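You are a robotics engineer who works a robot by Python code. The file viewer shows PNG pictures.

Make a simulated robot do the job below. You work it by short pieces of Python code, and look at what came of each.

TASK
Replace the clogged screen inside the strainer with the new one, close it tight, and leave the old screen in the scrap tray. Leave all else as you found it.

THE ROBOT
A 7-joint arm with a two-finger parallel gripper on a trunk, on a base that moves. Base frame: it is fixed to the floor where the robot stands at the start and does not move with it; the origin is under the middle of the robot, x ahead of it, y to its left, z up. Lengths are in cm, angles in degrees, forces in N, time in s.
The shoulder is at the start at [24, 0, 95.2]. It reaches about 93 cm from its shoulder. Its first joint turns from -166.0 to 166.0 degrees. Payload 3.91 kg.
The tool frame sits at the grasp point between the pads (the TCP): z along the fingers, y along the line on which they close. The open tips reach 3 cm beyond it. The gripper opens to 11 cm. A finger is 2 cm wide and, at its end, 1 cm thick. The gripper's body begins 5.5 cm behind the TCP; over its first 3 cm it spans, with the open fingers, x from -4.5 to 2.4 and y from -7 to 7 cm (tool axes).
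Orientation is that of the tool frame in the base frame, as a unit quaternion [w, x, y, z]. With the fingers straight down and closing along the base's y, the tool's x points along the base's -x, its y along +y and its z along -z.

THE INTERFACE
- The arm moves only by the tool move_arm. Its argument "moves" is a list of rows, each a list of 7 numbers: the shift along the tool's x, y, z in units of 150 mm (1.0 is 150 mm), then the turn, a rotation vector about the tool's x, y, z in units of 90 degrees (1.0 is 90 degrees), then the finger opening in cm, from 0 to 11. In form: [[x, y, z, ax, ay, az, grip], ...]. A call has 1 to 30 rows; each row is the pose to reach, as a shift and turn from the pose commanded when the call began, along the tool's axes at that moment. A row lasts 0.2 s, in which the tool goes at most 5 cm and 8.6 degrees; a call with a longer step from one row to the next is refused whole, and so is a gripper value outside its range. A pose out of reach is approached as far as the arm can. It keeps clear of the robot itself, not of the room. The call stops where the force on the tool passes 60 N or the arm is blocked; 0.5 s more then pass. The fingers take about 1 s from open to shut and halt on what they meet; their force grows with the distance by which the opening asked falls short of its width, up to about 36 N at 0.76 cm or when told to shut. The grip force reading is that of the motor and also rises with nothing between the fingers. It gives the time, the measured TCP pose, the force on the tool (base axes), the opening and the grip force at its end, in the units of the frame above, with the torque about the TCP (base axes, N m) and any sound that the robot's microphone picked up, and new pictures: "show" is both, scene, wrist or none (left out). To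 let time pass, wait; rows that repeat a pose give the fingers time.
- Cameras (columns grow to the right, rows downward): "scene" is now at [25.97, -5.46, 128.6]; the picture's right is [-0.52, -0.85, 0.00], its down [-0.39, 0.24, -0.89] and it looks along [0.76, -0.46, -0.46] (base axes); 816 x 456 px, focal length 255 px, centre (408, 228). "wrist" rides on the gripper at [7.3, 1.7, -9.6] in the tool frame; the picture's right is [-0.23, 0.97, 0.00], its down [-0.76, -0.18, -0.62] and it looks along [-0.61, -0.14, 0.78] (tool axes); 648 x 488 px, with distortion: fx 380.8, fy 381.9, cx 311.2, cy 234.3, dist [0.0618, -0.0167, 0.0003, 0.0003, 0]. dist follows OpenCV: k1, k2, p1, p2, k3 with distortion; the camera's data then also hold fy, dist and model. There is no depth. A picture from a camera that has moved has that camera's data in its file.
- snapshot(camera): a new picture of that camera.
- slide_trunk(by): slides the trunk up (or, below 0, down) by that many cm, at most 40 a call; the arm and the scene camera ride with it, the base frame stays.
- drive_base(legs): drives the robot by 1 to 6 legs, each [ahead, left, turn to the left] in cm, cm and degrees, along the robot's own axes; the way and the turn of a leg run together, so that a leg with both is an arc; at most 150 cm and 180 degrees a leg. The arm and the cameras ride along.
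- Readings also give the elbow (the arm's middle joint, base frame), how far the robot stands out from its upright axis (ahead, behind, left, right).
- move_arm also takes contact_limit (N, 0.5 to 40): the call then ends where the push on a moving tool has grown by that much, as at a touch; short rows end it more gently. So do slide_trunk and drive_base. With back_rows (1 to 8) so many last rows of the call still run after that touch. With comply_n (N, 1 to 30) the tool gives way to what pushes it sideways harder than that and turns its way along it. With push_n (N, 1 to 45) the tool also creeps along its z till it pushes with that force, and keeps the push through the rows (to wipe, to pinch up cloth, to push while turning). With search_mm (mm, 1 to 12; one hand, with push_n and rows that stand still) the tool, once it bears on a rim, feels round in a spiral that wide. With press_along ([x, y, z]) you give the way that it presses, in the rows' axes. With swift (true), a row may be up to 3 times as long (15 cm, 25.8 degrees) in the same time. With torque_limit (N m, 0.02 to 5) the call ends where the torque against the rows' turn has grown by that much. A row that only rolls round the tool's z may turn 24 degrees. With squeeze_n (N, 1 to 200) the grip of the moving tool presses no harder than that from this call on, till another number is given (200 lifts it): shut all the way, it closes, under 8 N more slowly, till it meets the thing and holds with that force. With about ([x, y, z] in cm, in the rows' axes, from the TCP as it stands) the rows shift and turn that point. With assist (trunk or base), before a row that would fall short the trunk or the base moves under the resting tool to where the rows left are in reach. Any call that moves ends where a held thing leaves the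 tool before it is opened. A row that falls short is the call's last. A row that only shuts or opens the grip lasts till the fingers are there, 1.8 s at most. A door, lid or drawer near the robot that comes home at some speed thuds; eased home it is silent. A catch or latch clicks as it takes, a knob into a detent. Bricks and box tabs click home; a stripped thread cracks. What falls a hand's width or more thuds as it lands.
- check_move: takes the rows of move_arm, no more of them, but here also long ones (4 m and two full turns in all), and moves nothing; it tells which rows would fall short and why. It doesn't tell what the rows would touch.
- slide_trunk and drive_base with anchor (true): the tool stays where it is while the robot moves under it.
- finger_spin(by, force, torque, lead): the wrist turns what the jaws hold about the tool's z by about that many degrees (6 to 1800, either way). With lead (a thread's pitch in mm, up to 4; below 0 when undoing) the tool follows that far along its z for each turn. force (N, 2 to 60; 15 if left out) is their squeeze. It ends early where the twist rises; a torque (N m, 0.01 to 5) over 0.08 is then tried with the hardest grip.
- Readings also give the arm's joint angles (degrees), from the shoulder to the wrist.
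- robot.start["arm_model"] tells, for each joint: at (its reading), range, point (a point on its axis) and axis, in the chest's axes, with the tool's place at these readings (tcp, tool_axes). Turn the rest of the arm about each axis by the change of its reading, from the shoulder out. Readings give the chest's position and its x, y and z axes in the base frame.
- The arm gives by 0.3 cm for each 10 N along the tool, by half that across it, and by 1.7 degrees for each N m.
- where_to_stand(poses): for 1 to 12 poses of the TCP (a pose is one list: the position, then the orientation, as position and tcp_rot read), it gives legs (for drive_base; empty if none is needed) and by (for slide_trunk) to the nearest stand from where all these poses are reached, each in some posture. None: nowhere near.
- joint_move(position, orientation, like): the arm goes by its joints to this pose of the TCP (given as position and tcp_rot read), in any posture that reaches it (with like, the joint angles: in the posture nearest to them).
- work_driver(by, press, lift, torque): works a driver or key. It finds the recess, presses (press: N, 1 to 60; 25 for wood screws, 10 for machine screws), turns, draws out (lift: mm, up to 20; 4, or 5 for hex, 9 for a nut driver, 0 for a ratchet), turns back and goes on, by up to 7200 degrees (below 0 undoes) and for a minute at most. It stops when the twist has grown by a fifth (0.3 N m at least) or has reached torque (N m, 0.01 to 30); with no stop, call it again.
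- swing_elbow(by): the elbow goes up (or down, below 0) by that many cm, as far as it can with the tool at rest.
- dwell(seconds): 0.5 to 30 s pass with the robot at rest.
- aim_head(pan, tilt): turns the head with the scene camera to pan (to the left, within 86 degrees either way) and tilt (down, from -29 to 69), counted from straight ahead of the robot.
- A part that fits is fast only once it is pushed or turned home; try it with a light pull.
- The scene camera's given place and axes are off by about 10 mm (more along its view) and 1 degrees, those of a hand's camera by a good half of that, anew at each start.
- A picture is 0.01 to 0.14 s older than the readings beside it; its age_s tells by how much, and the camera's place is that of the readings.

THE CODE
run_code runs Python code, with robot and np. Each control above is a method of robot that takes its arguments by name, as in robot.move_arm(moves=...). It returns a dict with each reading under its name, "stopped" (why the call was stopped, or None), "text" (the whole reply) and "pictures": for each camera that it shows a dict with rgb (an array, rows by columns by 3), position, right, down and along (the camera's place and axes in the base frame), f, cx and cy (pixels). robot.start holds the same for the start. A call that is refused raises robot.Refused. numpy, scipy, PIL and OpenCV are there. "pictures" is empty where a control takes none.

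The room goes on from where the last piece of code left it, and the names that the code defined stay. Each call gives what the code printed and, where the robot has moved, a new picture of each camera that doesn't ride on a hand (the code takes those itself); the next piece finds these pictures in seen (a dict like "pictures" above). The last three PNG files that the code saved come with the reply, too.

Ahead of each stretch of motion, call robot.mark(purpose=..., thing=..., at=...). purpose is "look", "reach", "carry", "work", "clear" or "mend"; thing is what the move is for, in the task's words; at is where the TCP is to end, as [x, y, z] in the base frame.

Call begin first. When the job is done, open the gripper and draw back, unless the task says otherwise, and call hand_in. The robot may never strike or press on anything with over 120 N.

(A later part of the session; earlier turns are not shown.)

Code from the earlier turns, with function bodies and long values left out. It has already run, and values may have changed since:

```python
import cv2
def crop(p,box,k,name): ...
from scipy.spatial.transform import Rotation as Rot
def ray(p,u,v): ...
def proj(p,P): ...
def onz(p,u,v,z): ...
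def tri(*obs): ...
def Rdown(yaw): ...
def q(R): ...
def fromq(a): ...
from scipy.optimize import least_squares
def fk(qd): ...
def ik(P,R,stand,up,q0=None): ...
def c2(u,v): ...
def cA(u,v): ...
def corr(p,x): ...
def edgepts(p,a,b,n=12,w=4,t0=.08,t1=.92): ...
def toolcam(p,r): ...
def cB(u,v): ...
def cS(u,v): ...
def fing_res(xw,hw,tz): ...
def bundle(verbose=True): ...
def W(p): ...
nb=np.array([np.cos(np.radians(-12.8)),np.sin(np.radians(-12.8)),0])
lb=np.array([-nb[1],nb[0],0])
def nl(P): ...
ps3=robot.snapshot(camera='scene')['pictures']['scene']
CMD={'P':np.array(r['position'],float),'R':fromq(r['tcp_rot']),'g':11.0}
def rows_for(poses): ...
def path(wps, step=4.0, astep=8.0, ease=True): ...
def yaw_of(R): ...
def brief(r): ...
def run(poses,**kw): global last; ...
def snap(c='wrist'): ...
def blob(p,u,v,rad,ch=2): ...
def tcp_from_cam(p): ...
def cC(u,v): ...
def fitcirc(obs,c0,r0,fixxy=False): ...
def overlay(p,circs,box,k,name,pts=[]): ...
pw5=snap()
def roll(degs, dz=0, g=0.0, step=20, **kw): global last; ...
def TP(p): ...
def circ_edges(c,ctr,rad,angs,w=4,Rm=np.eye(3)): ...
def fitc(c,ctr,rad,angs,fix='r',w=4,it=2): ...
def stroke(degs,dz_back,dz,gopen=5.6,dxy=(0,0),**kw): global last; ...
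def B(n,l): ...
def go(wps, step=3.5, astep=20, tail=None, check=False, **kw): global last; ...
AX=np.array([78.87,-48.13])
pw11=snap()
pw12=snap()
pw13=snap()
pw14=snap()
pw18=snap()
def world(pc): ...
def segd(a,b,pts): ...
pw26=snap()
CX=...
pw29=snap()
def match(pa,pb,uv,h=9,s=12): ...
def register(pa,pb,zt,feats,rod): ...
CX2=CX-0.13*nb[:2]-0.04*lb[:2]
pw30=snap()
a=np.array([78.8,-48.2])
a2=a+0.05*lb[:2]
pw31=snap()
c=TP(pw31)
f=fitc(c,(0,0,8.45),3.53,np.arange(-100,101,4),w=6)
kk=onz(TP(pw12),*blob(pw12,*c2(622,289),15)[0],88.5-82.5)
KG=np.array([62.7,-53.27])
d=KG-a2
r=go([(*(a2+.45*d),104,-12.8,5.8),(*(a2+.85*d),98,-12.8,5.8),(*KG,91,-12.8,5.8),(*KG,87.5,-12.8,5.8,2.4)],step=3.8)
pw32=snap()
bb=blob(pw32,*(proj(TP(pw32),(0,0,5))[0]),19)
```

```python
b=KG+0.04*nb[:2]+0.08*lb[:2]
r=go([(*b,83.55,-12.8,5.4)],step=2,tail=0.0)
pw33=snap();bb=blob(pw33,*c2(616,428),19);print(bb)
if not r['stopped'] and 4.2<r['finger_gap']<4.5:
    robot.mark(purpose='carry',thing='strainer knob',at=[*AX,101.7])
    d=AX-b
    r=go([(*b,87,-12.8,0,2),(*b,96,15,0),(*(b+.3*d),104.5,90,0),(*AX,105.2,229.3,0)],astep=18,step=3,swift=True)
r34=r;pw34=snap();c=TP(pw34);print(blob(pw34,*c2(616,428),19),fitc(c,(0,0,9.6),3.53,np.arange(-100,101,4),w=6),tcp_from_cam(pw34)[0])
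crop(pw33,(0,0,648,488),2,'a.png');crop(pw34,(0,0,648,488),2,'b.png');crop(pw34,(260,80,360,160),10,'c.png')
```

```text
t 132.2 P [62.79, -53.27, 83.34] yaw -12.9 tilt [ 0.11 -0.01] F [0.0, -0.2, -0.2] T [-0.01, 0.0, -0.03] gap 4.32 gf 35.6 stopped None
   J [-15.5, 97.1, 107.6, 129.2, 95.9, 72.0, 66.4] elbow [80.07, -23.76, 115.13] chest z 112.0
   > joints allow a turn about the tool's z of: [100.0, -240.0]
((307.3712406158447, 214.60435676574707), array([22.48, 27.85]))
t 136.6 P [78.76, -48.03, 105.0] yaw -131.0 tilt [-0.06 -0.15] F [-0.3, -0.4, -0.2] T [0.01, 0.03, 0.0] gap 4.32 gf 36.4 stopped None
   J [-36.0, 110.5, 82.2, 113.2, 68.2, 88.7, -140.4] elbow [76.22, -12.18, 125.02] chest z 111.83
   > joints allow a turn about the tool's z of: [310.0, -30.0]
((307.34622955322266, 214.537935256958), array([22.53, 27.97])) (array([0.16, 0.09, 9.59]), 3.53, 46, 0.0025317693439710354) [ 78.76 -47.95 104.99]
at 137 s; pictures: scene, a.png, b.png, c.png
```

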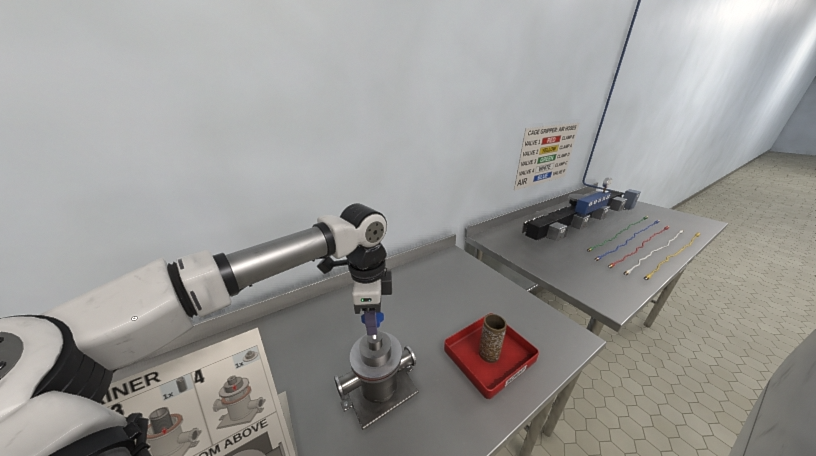

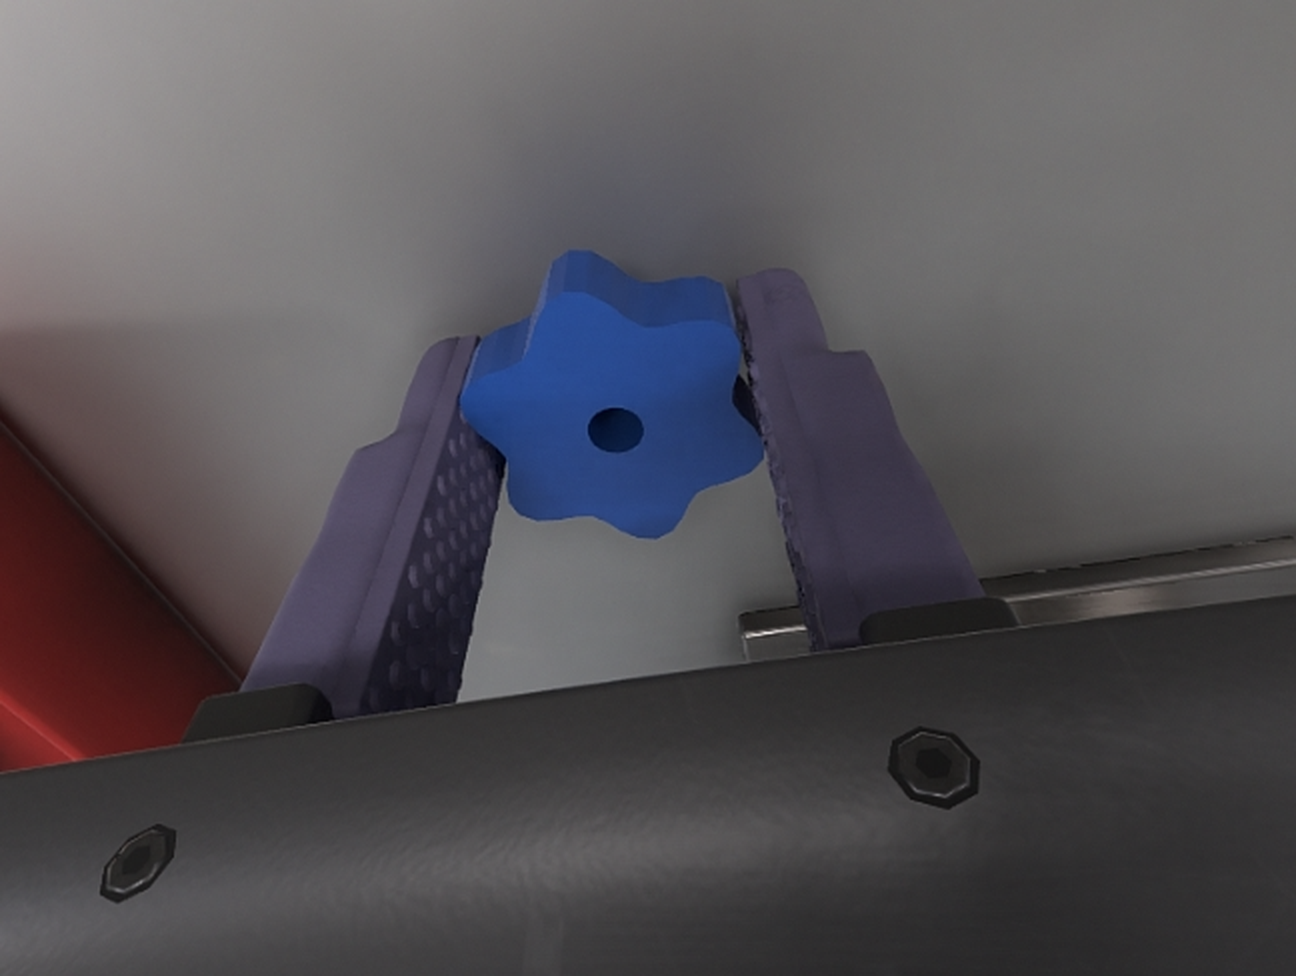

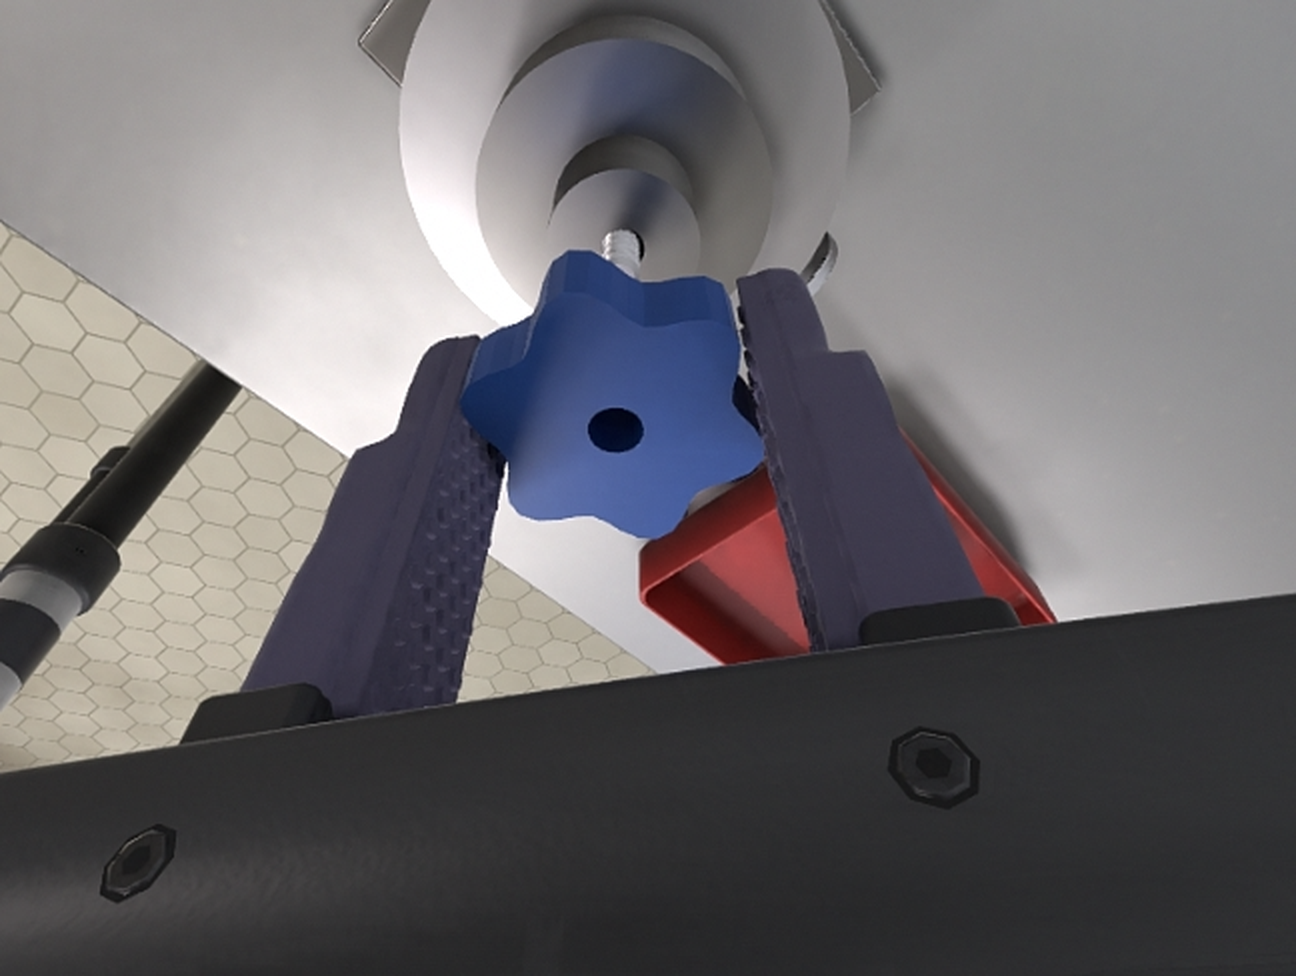

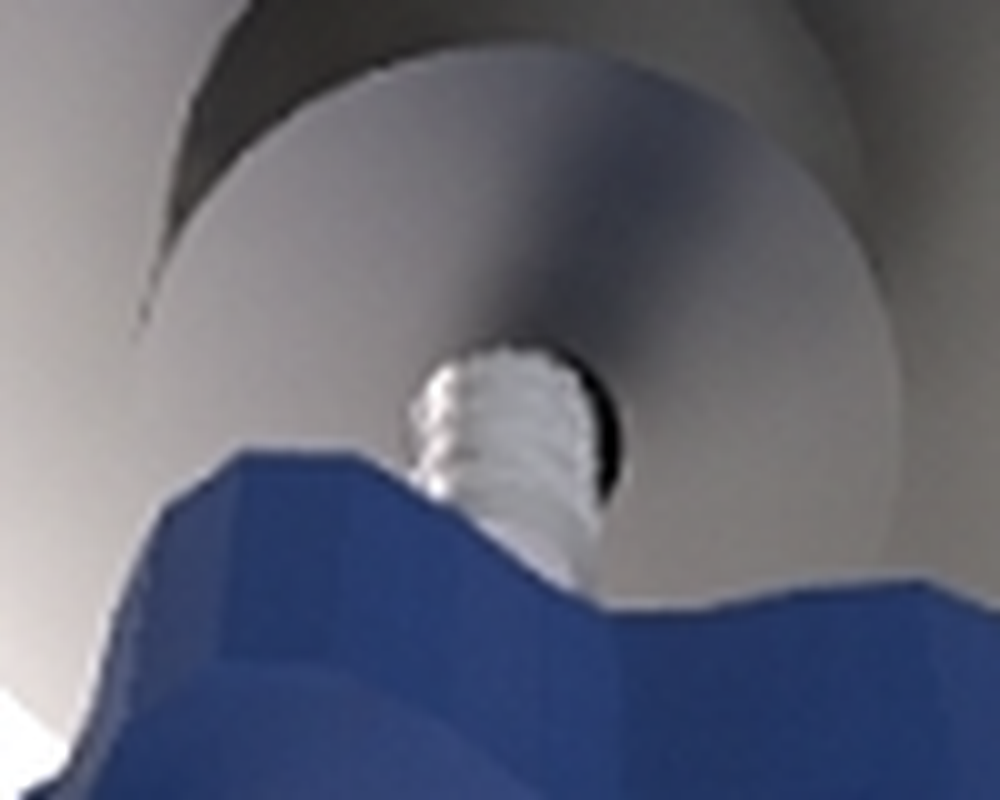

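```python
def tshift(x,y): return Rdown(CMD['yaw']).apply([x,y,0])[:2]
b=CMD['P'][:2]+tshift(.17,.04)
r=go([(*b,103.45,229.3,0,.9)])
pw35=snap();c=TP(pw35);f=fitc(c,(0,0.05,7.85),3.53,np.arange(-100,101,4),w=6);print(f)
e=f[0][:2]+[.06,-.03]-[-.01,0];print('err',e)
if np.linalg.norm(e)<.3:
    b=b+tshift(*(e*.8))
    r=go([(*b,103.15,229.3,0,.31),(*b,101.2,229.3,0,.17)],contact_limit=5)
pw36=snap();c=TP(pw36);f=fitc(c,(-.05,0.03,r['position'][2]-95.4),3.53,np.arange(-100,101,4),w=6);print(f,blob(pw36,*c2(616,428),19))
crop(pw36,(0,0,648,488),2,'a.png')
```

```text
t 137.4 P [79.06, -48.09, 103.25] yaw -131.0 tilt [-0.06 -0.15] F [-0.3, -0.7, -0.6] T [-0.04, -0.02, 0.01] gap 4.32 gf 36.0 stopped None
   J [-36.0, 109.6, 84.0, 114.1, 69.9, 87.3, -140.7] elbow [76.37, -12.03, 124.41] chest z 111.83
   > joints allow a turn about the tool's z of: [310.0, -30.0]
(array([-0.15,  0.01,  8.04]), 3.53, 42, 0.003927351344401808)
err [-0.08 -0.02]
t 140.5 P [78.87, -48.14, 101.49] yaw -131.0 tilt [-0.06 -0.15] F [-0.4, -0.3, 0.4] T [0.04, 0.03, 0.0] gap 4.32 gf 35.7 stopped stopped in row 13: the force on the tool changed by as much as was asked; the commanded pose now lies on the row's line, as far along as the tool got
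   J [-35.7, 108.6, 86.0, 115.0, 71.5, 85.7, -141.2] elbow [76.94, -11.99, 123.44] chest z 111.83
   > joints allow a turn about the tool's z of: [310.0, -30.0]
   > stopped in row 13: the force on the tool changed by as much as was asked; the commanded pose now lies on the row's line, as far along as the tool got
(array([-0.05,  0.04,  6.15]), 3.53, 42, 0.0034937976132243254) ((307.3864288330078, 214.3940601348877), array([22.66, 27.95]))
at 140 s; pictures: scene, a.png
```

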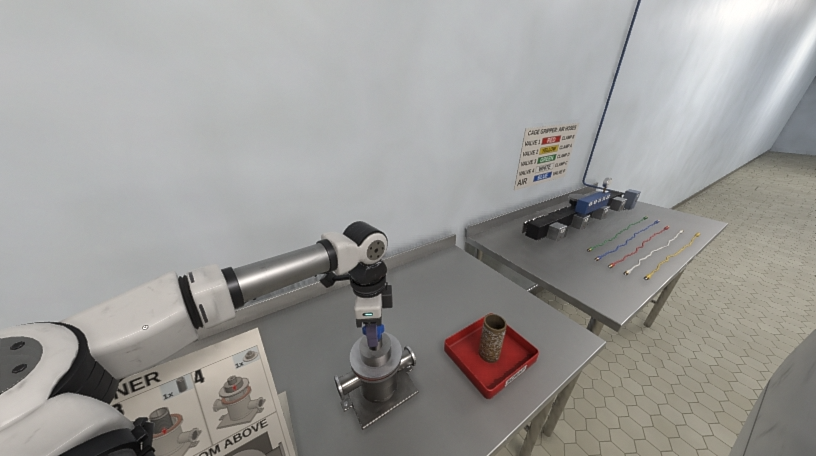

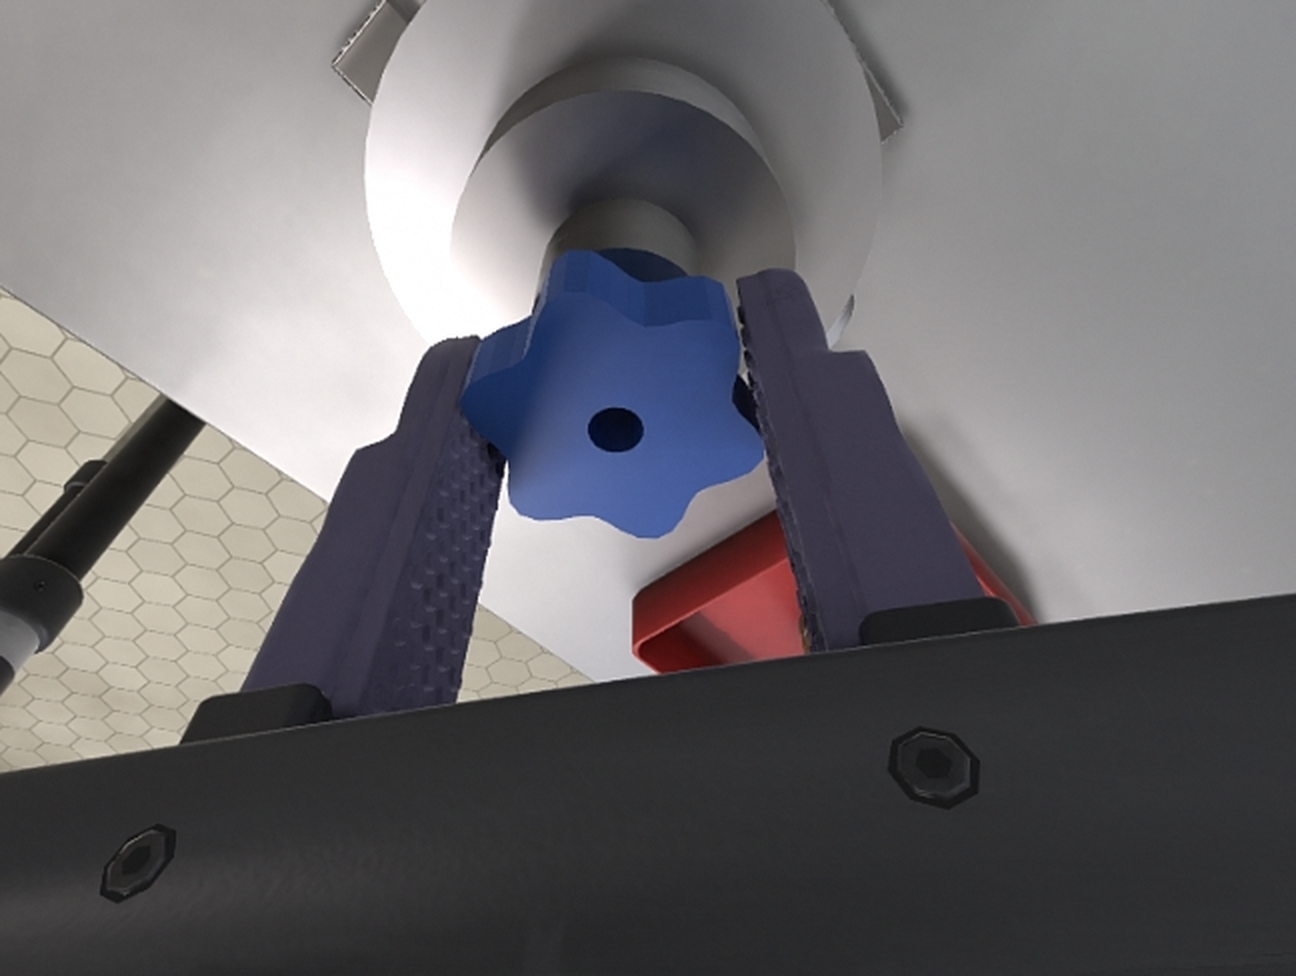

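```python
robot.mark(purpose='work',thing='strainer knob',at=[*AX,101.05])
def gapk(hz):
    p=snap();c=TP(p);f=fitc(c,(0,0,hz),3.53,np.arange(-100,101,4),w=6);bb=blob(p,*c2(616,430),19)[0]
    zk=min(np.arange(.3,1.6,.01),key=lambda z:abs(onz(c,*bb,z)[0]+.02))
    print('   dome',f[0],'knob top z %.2f'%zk,'above seat %.2f'%(f[0][2]-zk-4.91));return p,f[0][2],f[0][2]-zk-4.91
r=robot.move_arm(moves=[[0,0,.15/15,0,0,8/90,0]]+[[0,0,(.15+.11*k/14)/15,0,0,(8+282*k/14)/90,0] for k in range(1,15)]+[[0,0,.26/15,0,0,300/90,0]],torque_limit=0.3);brief(r)
CMD['R']=CMD['R']*Rot.from_euler('z',300,degrees=True);CMD['P'][2]-=.26
p,hz,ab=gapk(6.03);crop(p,(0,0,648,488),2,'a.png')
```

```text
t 144.1 P [78.8, -48.21, 101.25] yaw -70.9 tilt [ 0.09 -0.07] F [-0.5, -0.2, 4.8] T [0.05, 0.03, 0.05] gap 4.32 gf 35.9 stopped None
   J [-33.3, 92.9, 76.5, 115.0, 81.6, 100.9, 155.1] elbow [79.07, -12.71, 114.55] chest z 111.85
   > joints allow a turn about the tool's z of: [10.0, -330.0]
   dome [-0.03 -0.05  6.04] knob top z 0.83 above seat 0.30
at 144 s; pictures: scene, a.png
```

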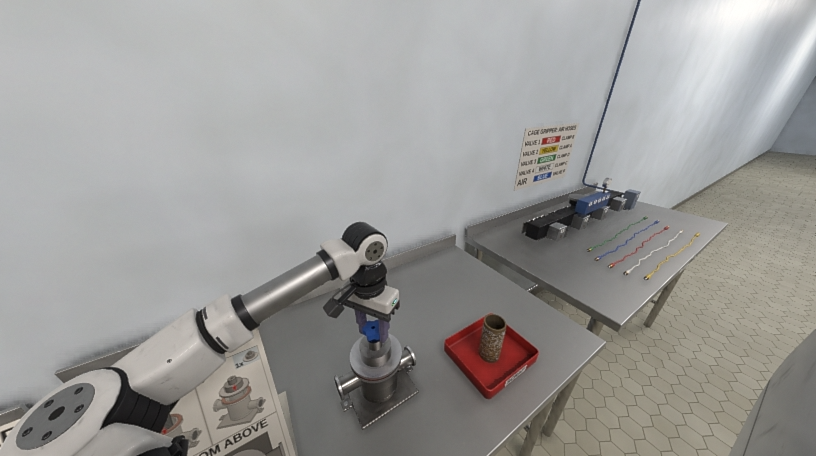

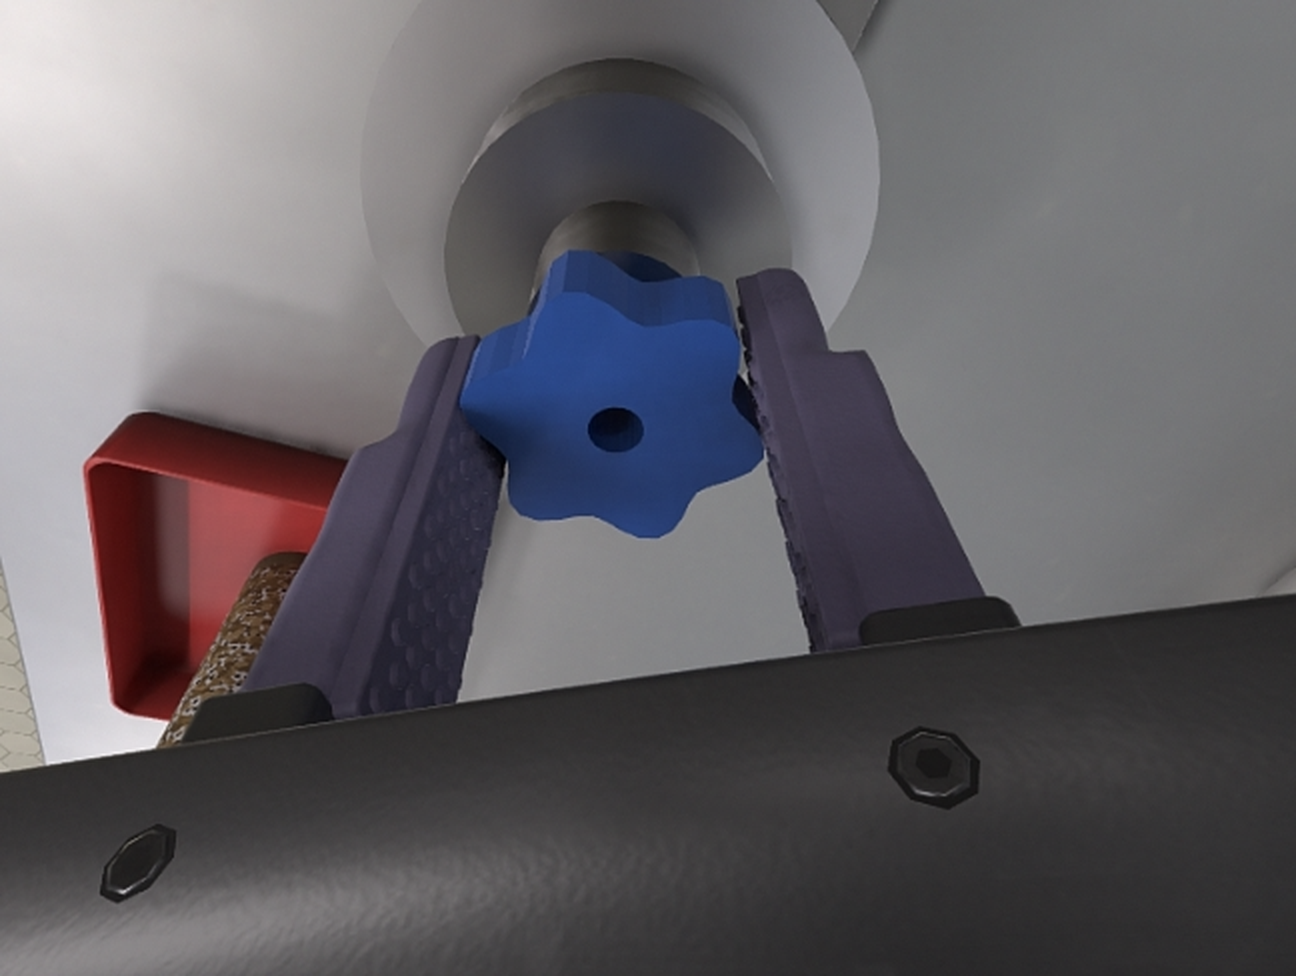

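```python
def regrip(degs,dz=0,gopen=5.6):
    n=int(np.ceil(abs(degs)/23.5));w=np.ones(n+1);w[0]=w[-1]=.5;f=np.cumsum(w)/w.sum()
    rows=[[0,0,0,0,0,0,gopen]]+[[0,0,float(-dz*t/15),0,0,float(degs*t/90),gopen] for t in f]
    rows+=[rows[-1][:6]+[0.0]]
    r=robot.move_arm(moves=rows);brief(r);return r
tin=300
for i in range(2):
    r=regrip(-300,dz=0.15 if i==0 else 0.04)
    if r['stopped']: break
    r=roll(300,dz=-0.144,step=23.5,torque_limit=0.3);tin+=300
    p,hz,ab=gapk(hz-.1)
    if r['stopped']: break
crop(p,(0,0,648,488),2,'a.png')
```

```text
t 149.4 P [78.83, -48.2, 101.2] yaw -130.7 tilt [ 0.15 -0.06] F [-1.5, 1.1, -0.7] T [-0.02, -0.03, -0.03] gap 4.32 gf 36.1 stopped None
   J [-35.7, 108.8, 86.4, 115.1, 71.5, 85.2, -141.4] elbow [76.59, -11.96, 123.59] chest z 111.85
   > joints allow a turn about the tool's z of: [310.0, -30.0]
t 152.8 P [78.85, -48.17, 101.22] yaw -71.2 tilt [-0.09  0.07] F [-2.2, -2.9, -0.5] T [-0.05, 0.03, 0.02] gap 4.32 gf 36.3 stopped None
   J [-34.0, 95.7, 78.5, 115.2, 79.9, 97.9, 155.8] elbow [78.77, -12.16, 116.01] chest z 111.87
   > joints allow a turn about the tool's z of: [10.0, -330.0]
   dome [-0.06 -0.05  5.88] knob top z 0.75 above seat 0.22
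t 157.7 P [78.9, -48.16, 101.21] yaw -130.7 tilt [0. 0.] F [-2.3, 2.4, 0.7] T [-0.01, 0.04, 0.01] gap 4.32 gf 35.6 stopped None
   J [-35.7, 108.5, 86.4, 115.0, 71.7, 85.3, -141.3] elbow [77.0, -11.9, 123.69] chest z 111.82
   > joints allow a turn about the tool's z of: [310.0, -30.0]
t 160.9 P [78.86, -47.98, 101.08] yaw -71.1 tilt [-0.07 -0.09] F [-3.9, 1.3, 1.0] T [0.0, 0.03, 0.04] gap 4.32 gf 35.4 stopped None
   J [-33.4, 92.7, 76.7, 115.2, 81.8, 100.8, 155.3] elbow [78.84, -12.69, 114.36] chest z 111.82
   > joints allow a turn about the tool's z of: [10.0, -330.0]
   dome [-0.08 -0.05  5.76] knob top z 0.69 above seat 0.16
at 161 s; pictures: scene, a.png
```

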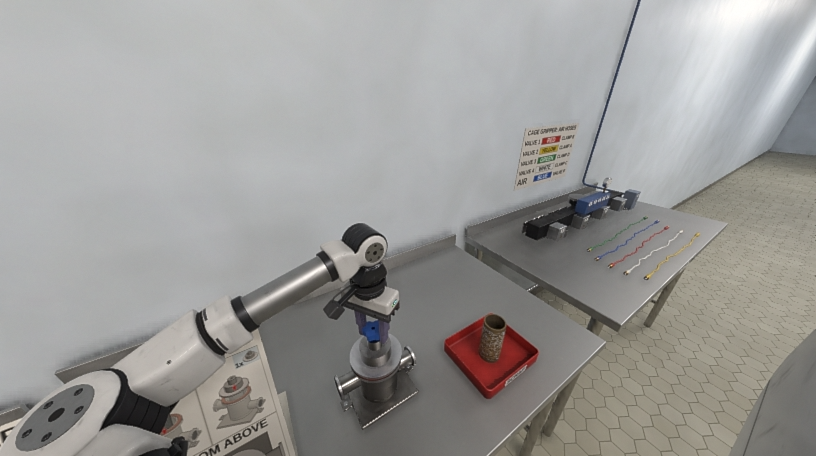

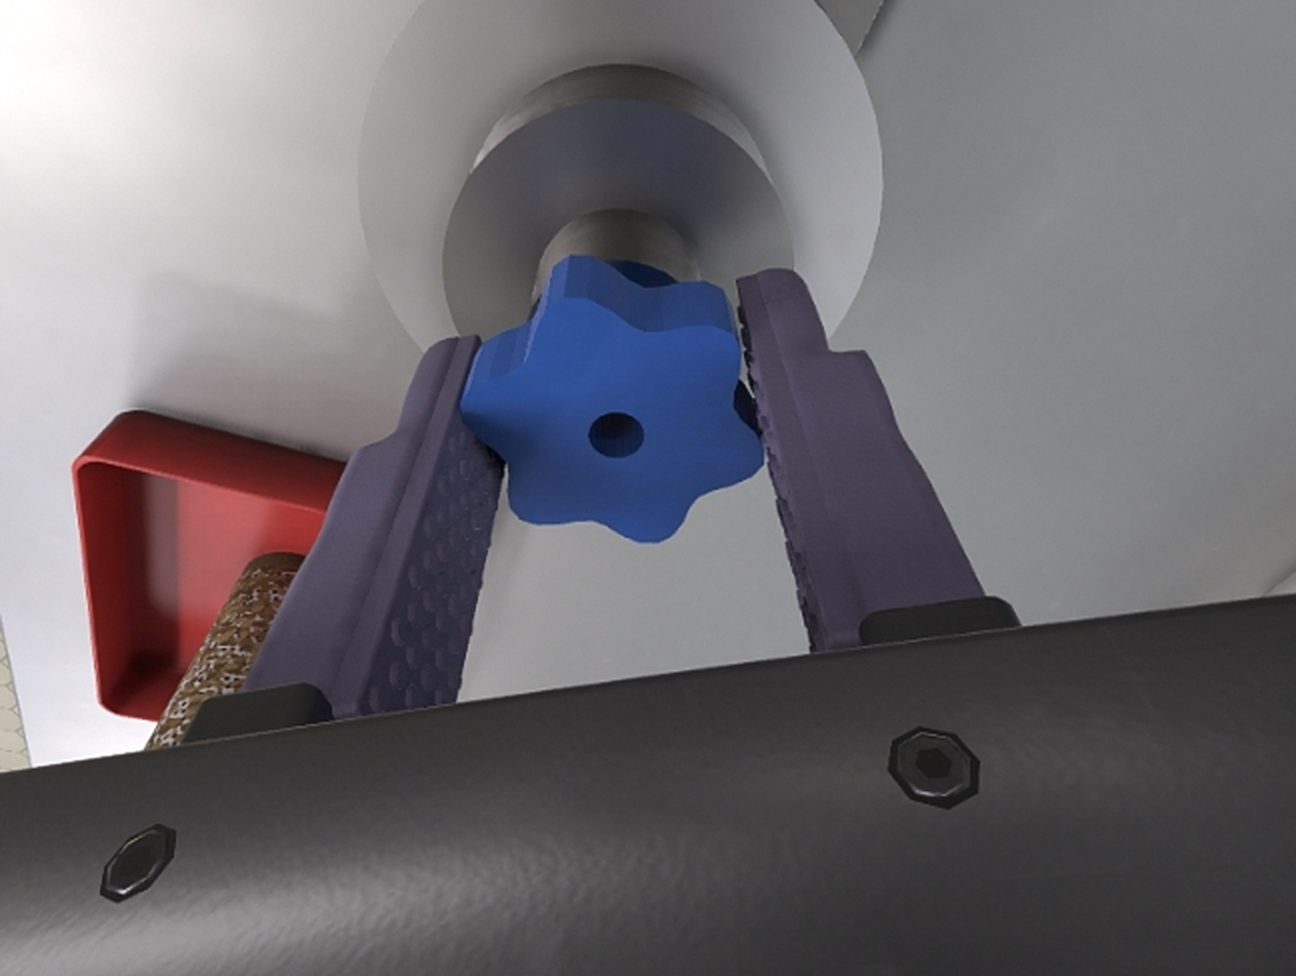

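```python
r=regrip(-300,dz=0.05)
angs=[11,33,55,77,99,121,140,155]+list(np.linspace(165,300,18))
r=robot.move_arm(moves=[[0,0,float(.12*a/300/15),0,0,float(a/90),0] for a in angs],torque_limit=0.2);brief(r)
p,hz,ab=gapk(hz-.1);crop(p,(0,0,648,488),2,'a.png')
```

```text
t 166.2 P [78.86, -48.2, 101.13] yaw -130.8 tilt [-0.05  0.1 ] F [-2.3, 2.9, 0.6] T [-0.06, 0.01, 0.04] gap 4.33 gf 35.7 stopped None
   J [-35.7, 108.0, 86.3, 115.1, 72.2, 85.7, -141.3] elbow [77.25, -12.01, 123.43] chest z 111.98
   > joints allow a turn about the tool's z of: [310.0, -30.0]
t 171.8 P [78.92, -48.18, 101.03] yaw -71.2 tilt [0. 0.] F [-3.0, 2.8, 0.4] T [-0.04, 0.02, 0.02] gap 4.33 gf 36.1 stopped None
   J [-33.5, 93.1, 77.1, 115.3, 81.5, 100.3, 155.3] elbow [79.02, -12.79, 114.33] chest z 111.86
   > joints allow a turn about the tool's z of: [10.0, -330.0]
   dome [-0.13 -0.05  5.66] knob top z 0.65 above seat 0.10
at 172 s; pictures: scene, a.png
```

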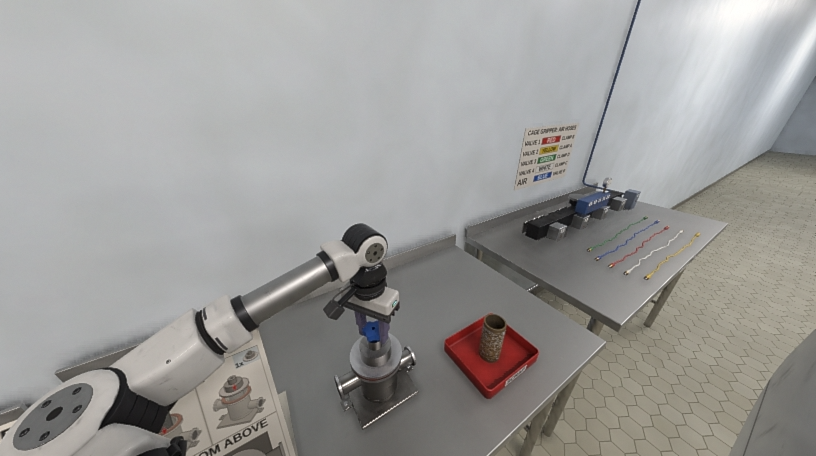

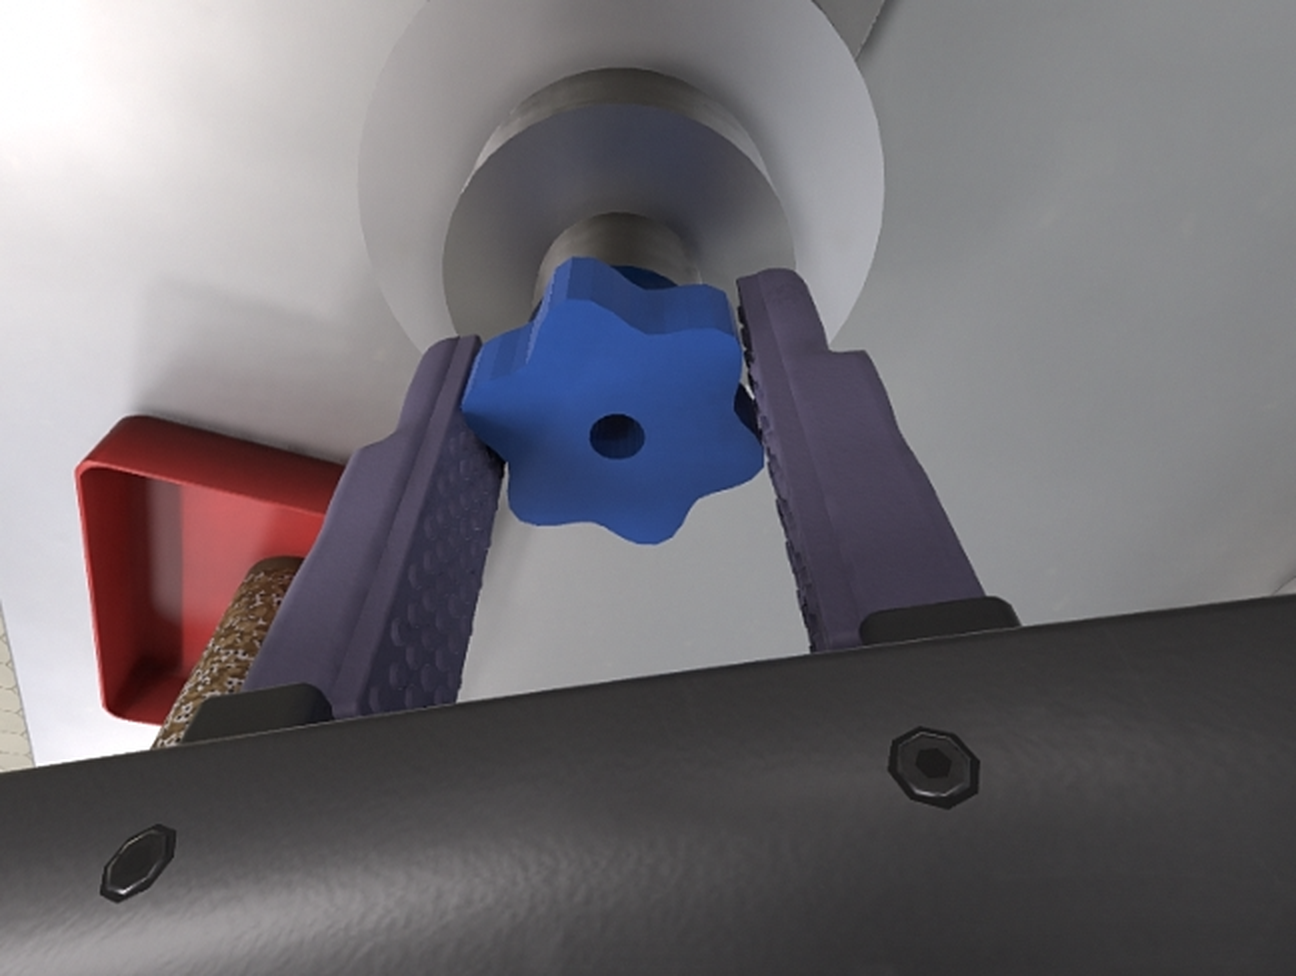

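```python
r=regrip(-300,dz=0.03)
angs=list(np.linspace(10,300,30))
r=robot.move_arm(moves=[[0,0,float(.12*a/300/15),0,0,float(a/90),0] for a in angs],torque_limit=0.2);brief(r)
p,hz,ab=gapk(hz-.05);crop(p,(0,0,648,488),2,'a.png')
```

```text
t 176.8 P [78.86, -48.21, 101.14] yaw -130.9 tilt [ 0.1  -0.21] F [0.1, -0.2, -0.3] T [0.02, 0.02, 0.0] gap 4.33 gf 36.4 stopped None
   J [-35.8, 108.4, 86.4, 115.2, 71.9, 85.2, -141.4] elbow [76.94, -12.15, 123.52] chest z 111.89
   > joints allow a turn about the tool's z of: [310.0, -30.0]
t 182.9 P [78.82, -48.19, 100.99] yaw -20.1 tilt [-0.09  0.13] F [0.0, 0.6, 0.6] T [0.15, 0.14, -0.18] gap 4.33 gf 36.0 stopped stopped in row 26: the torque grew by the amount asked; the commanded pose is now the measured one
   J [-34.0, 96.2, 79.1, 115.2, 79.6, 97.2, 104.8] elbow [78.76, -12.38, 116.61] chest z 111.88
   > joints allow a turn about the tool's z of: [60.0, -280.0]
   > stopped in row 26: the torque grew by the amount asked; the commanded pose is now the measured one
   dome [-0.04 -0.08  5.7 ] knob top z 0.81 above seat -0.02
at 183 s; pictures: scene, a.png
```

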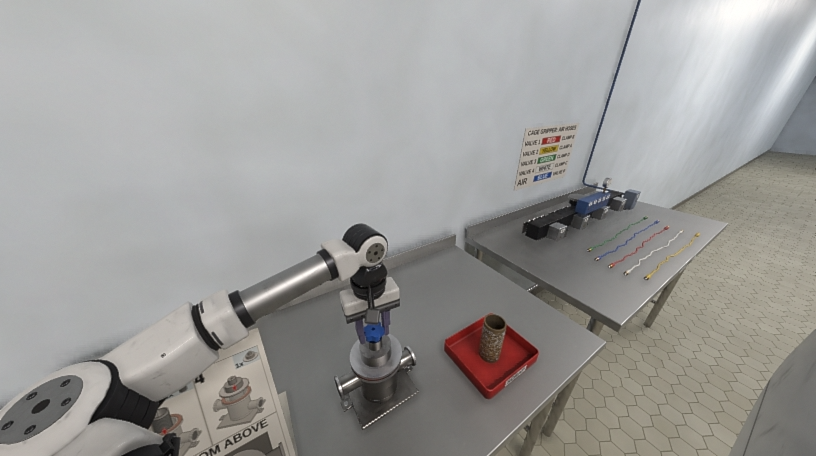

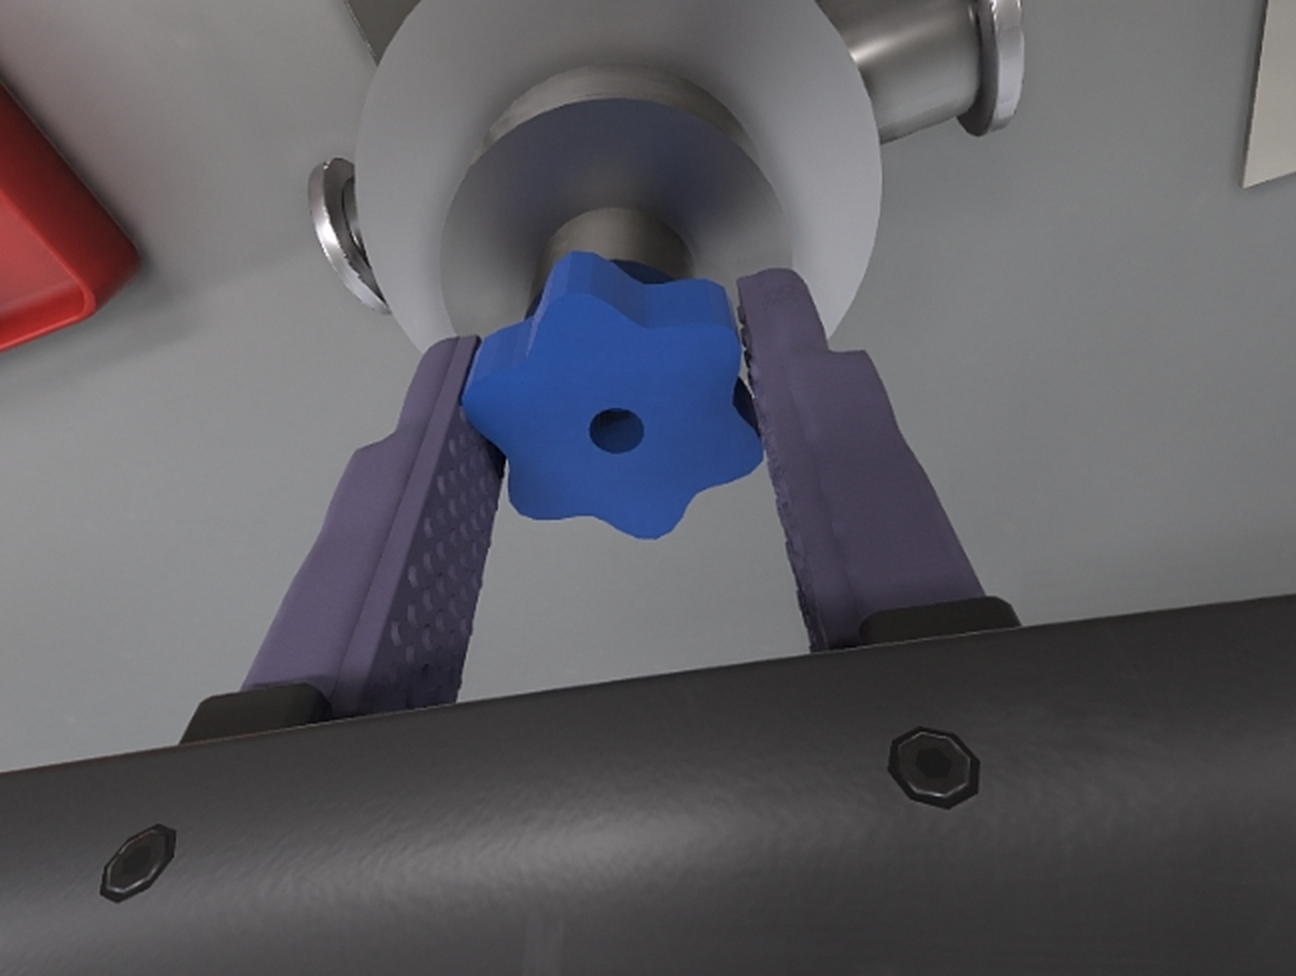

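```python
r=robot.move_arm(moves=[[0,0,0,0,0,float(a/90),0] for a in np.linspace(1.5,12,8)],torque_limit=0.65);brief(r)
p,hz,ab=gapk(hz)
```

```text
t 184.7 P [78.83, -48.18, 100.99] yaw -31.2 tilt [-0.22  0.06] F [-0.5, -0.2, 1.0] T [0.08, -0.01, 0.24] gap 4.33 gf 36.3 stopped None
   J [-33.9, 95.5, 78.7, 115.2, 80.0, 97.9, 115.8] elbow [78.44, -12.2, 116.08] chest z 111.88
   > joints allow a turn about the tool's z of: [50.0, -290.0]
   dome [-0.06 -0.08  5.7 ] knob top z 0.81 above seat -0.02
at 185 s; pictures: scene
```

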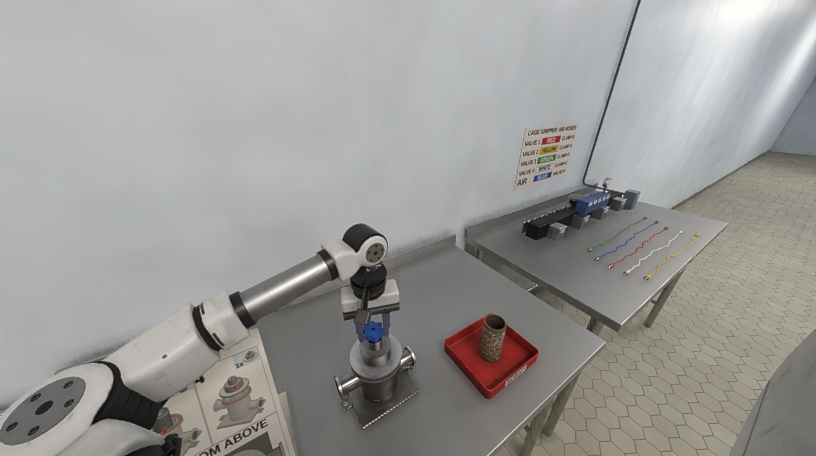

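```python
r=robot.move_arm(moves=[[0,0,0,0,0,float(a/90),0] for a in np.linspace(2,24,12)],torque_limit=0.22);brief(r)
p,hz,ab=gapk(hz);crop(p,(0,0,648,488),2,'a.png')
```

```text
t 187.5 P [78.85, -48.16, 100.98] yaw -54.9 tilt [-0.15  0.21] F [1.0, -0.1, 0.5] T [-0.13, 0.13, 0.38] gap 4.33 gf 35.9 stopped None
   J [-33.6, 94.2, 77.9, 115.2, 80.8, 99.2, 139.4] elbow [78.89, -12.42, 115.23] chest z 111.88
   > joints allow a turn about the tool's z of: [30.0, -320.0]
   dome [-0.09 -0.06  5.7 ] knob top z 0.81 above seat -0.02
at 188 s; pictures: scene, a.png
```

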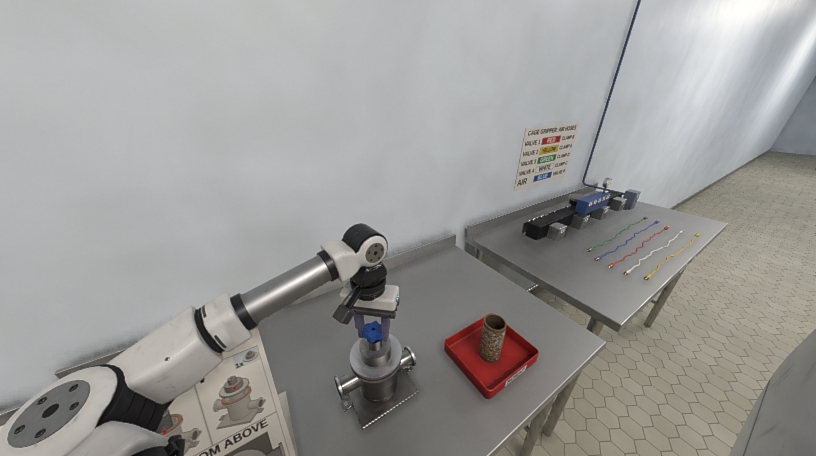

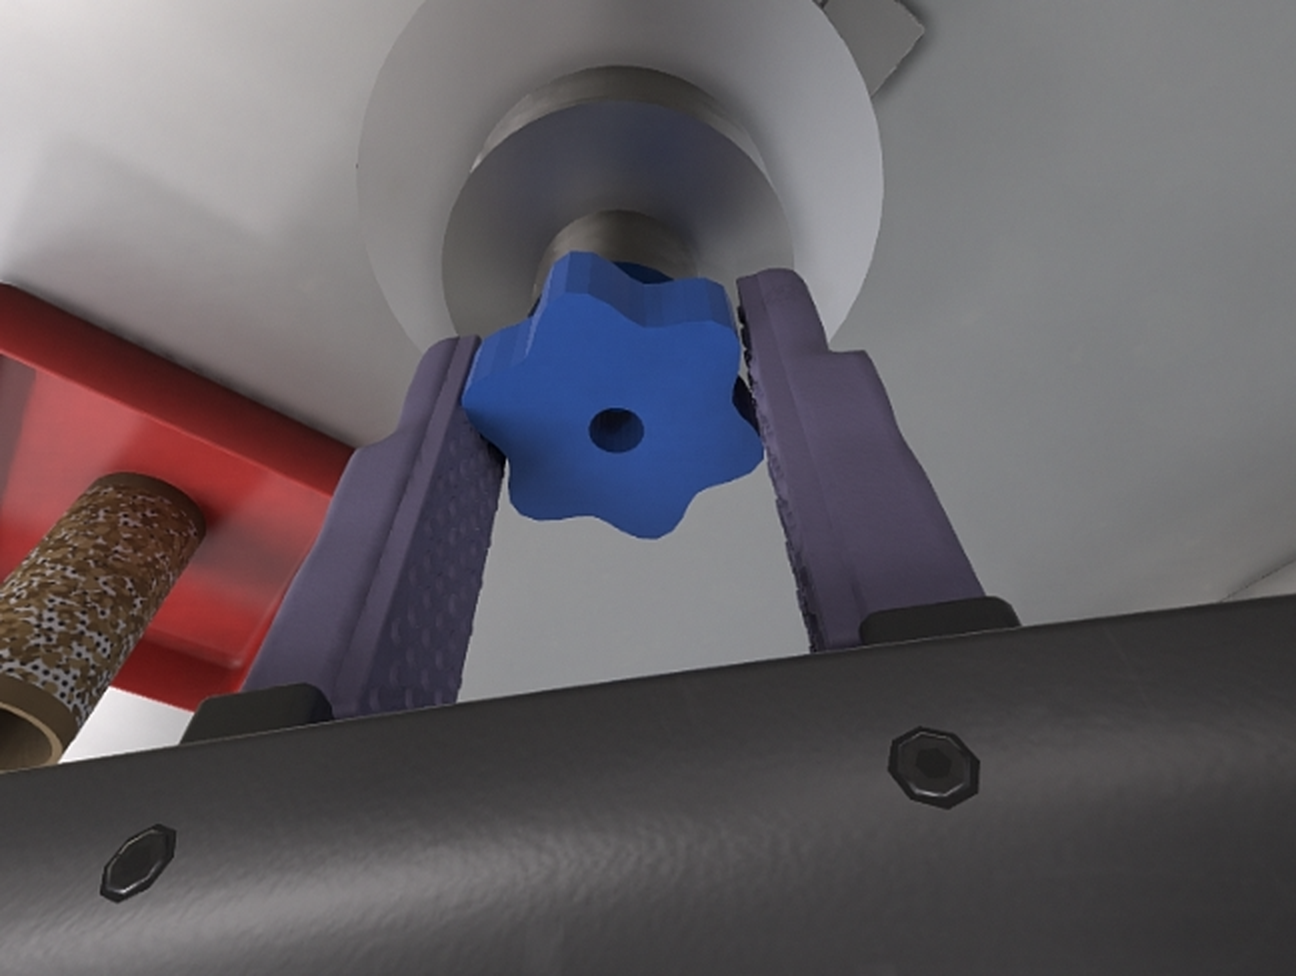

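```python
a=np.array([78.86,-48.17]);CMD['P']=np.r_[a,101.0];CMD['yaw']=-55.6
e=a-10*nb[:2]
robot.mark(purpose='clear',thing='strainer knob',at=[*e,121])
r=go([(*a,101.0,-55.6,6.5),(*a,107,-55.6,8,3),(*e,121,-20,9)],step=3.5,astep=8)
pwf=snap();psf=snap('scene')
crop(pwf,(0,0,648,488),2,'a.png');crop(psf,(280,280,560,450),5,'b.png');crop(ps3,(280,280,560,450),5,'c.png')
```

```text
t 190.4 P [69.15, -45.86, 121.06] yaw -19.9 tilt [ 0.11 -0.02] F [-0.1, -0.1, 0.3] T [0.01, 0.0, -0.03] gap 9.06 gf 0.0 stopped None
   J [-38.5, 119.0, 58.3, 113.2, 50.0, 103.5, 99.0] elbow [72.78, -11.69, 130.77] chest z 111.87
   > joints allow a turn about the tool's z of: [80.0, -270.0]
at 190 s; pictures: scene, a.png, b.png, c.png
```

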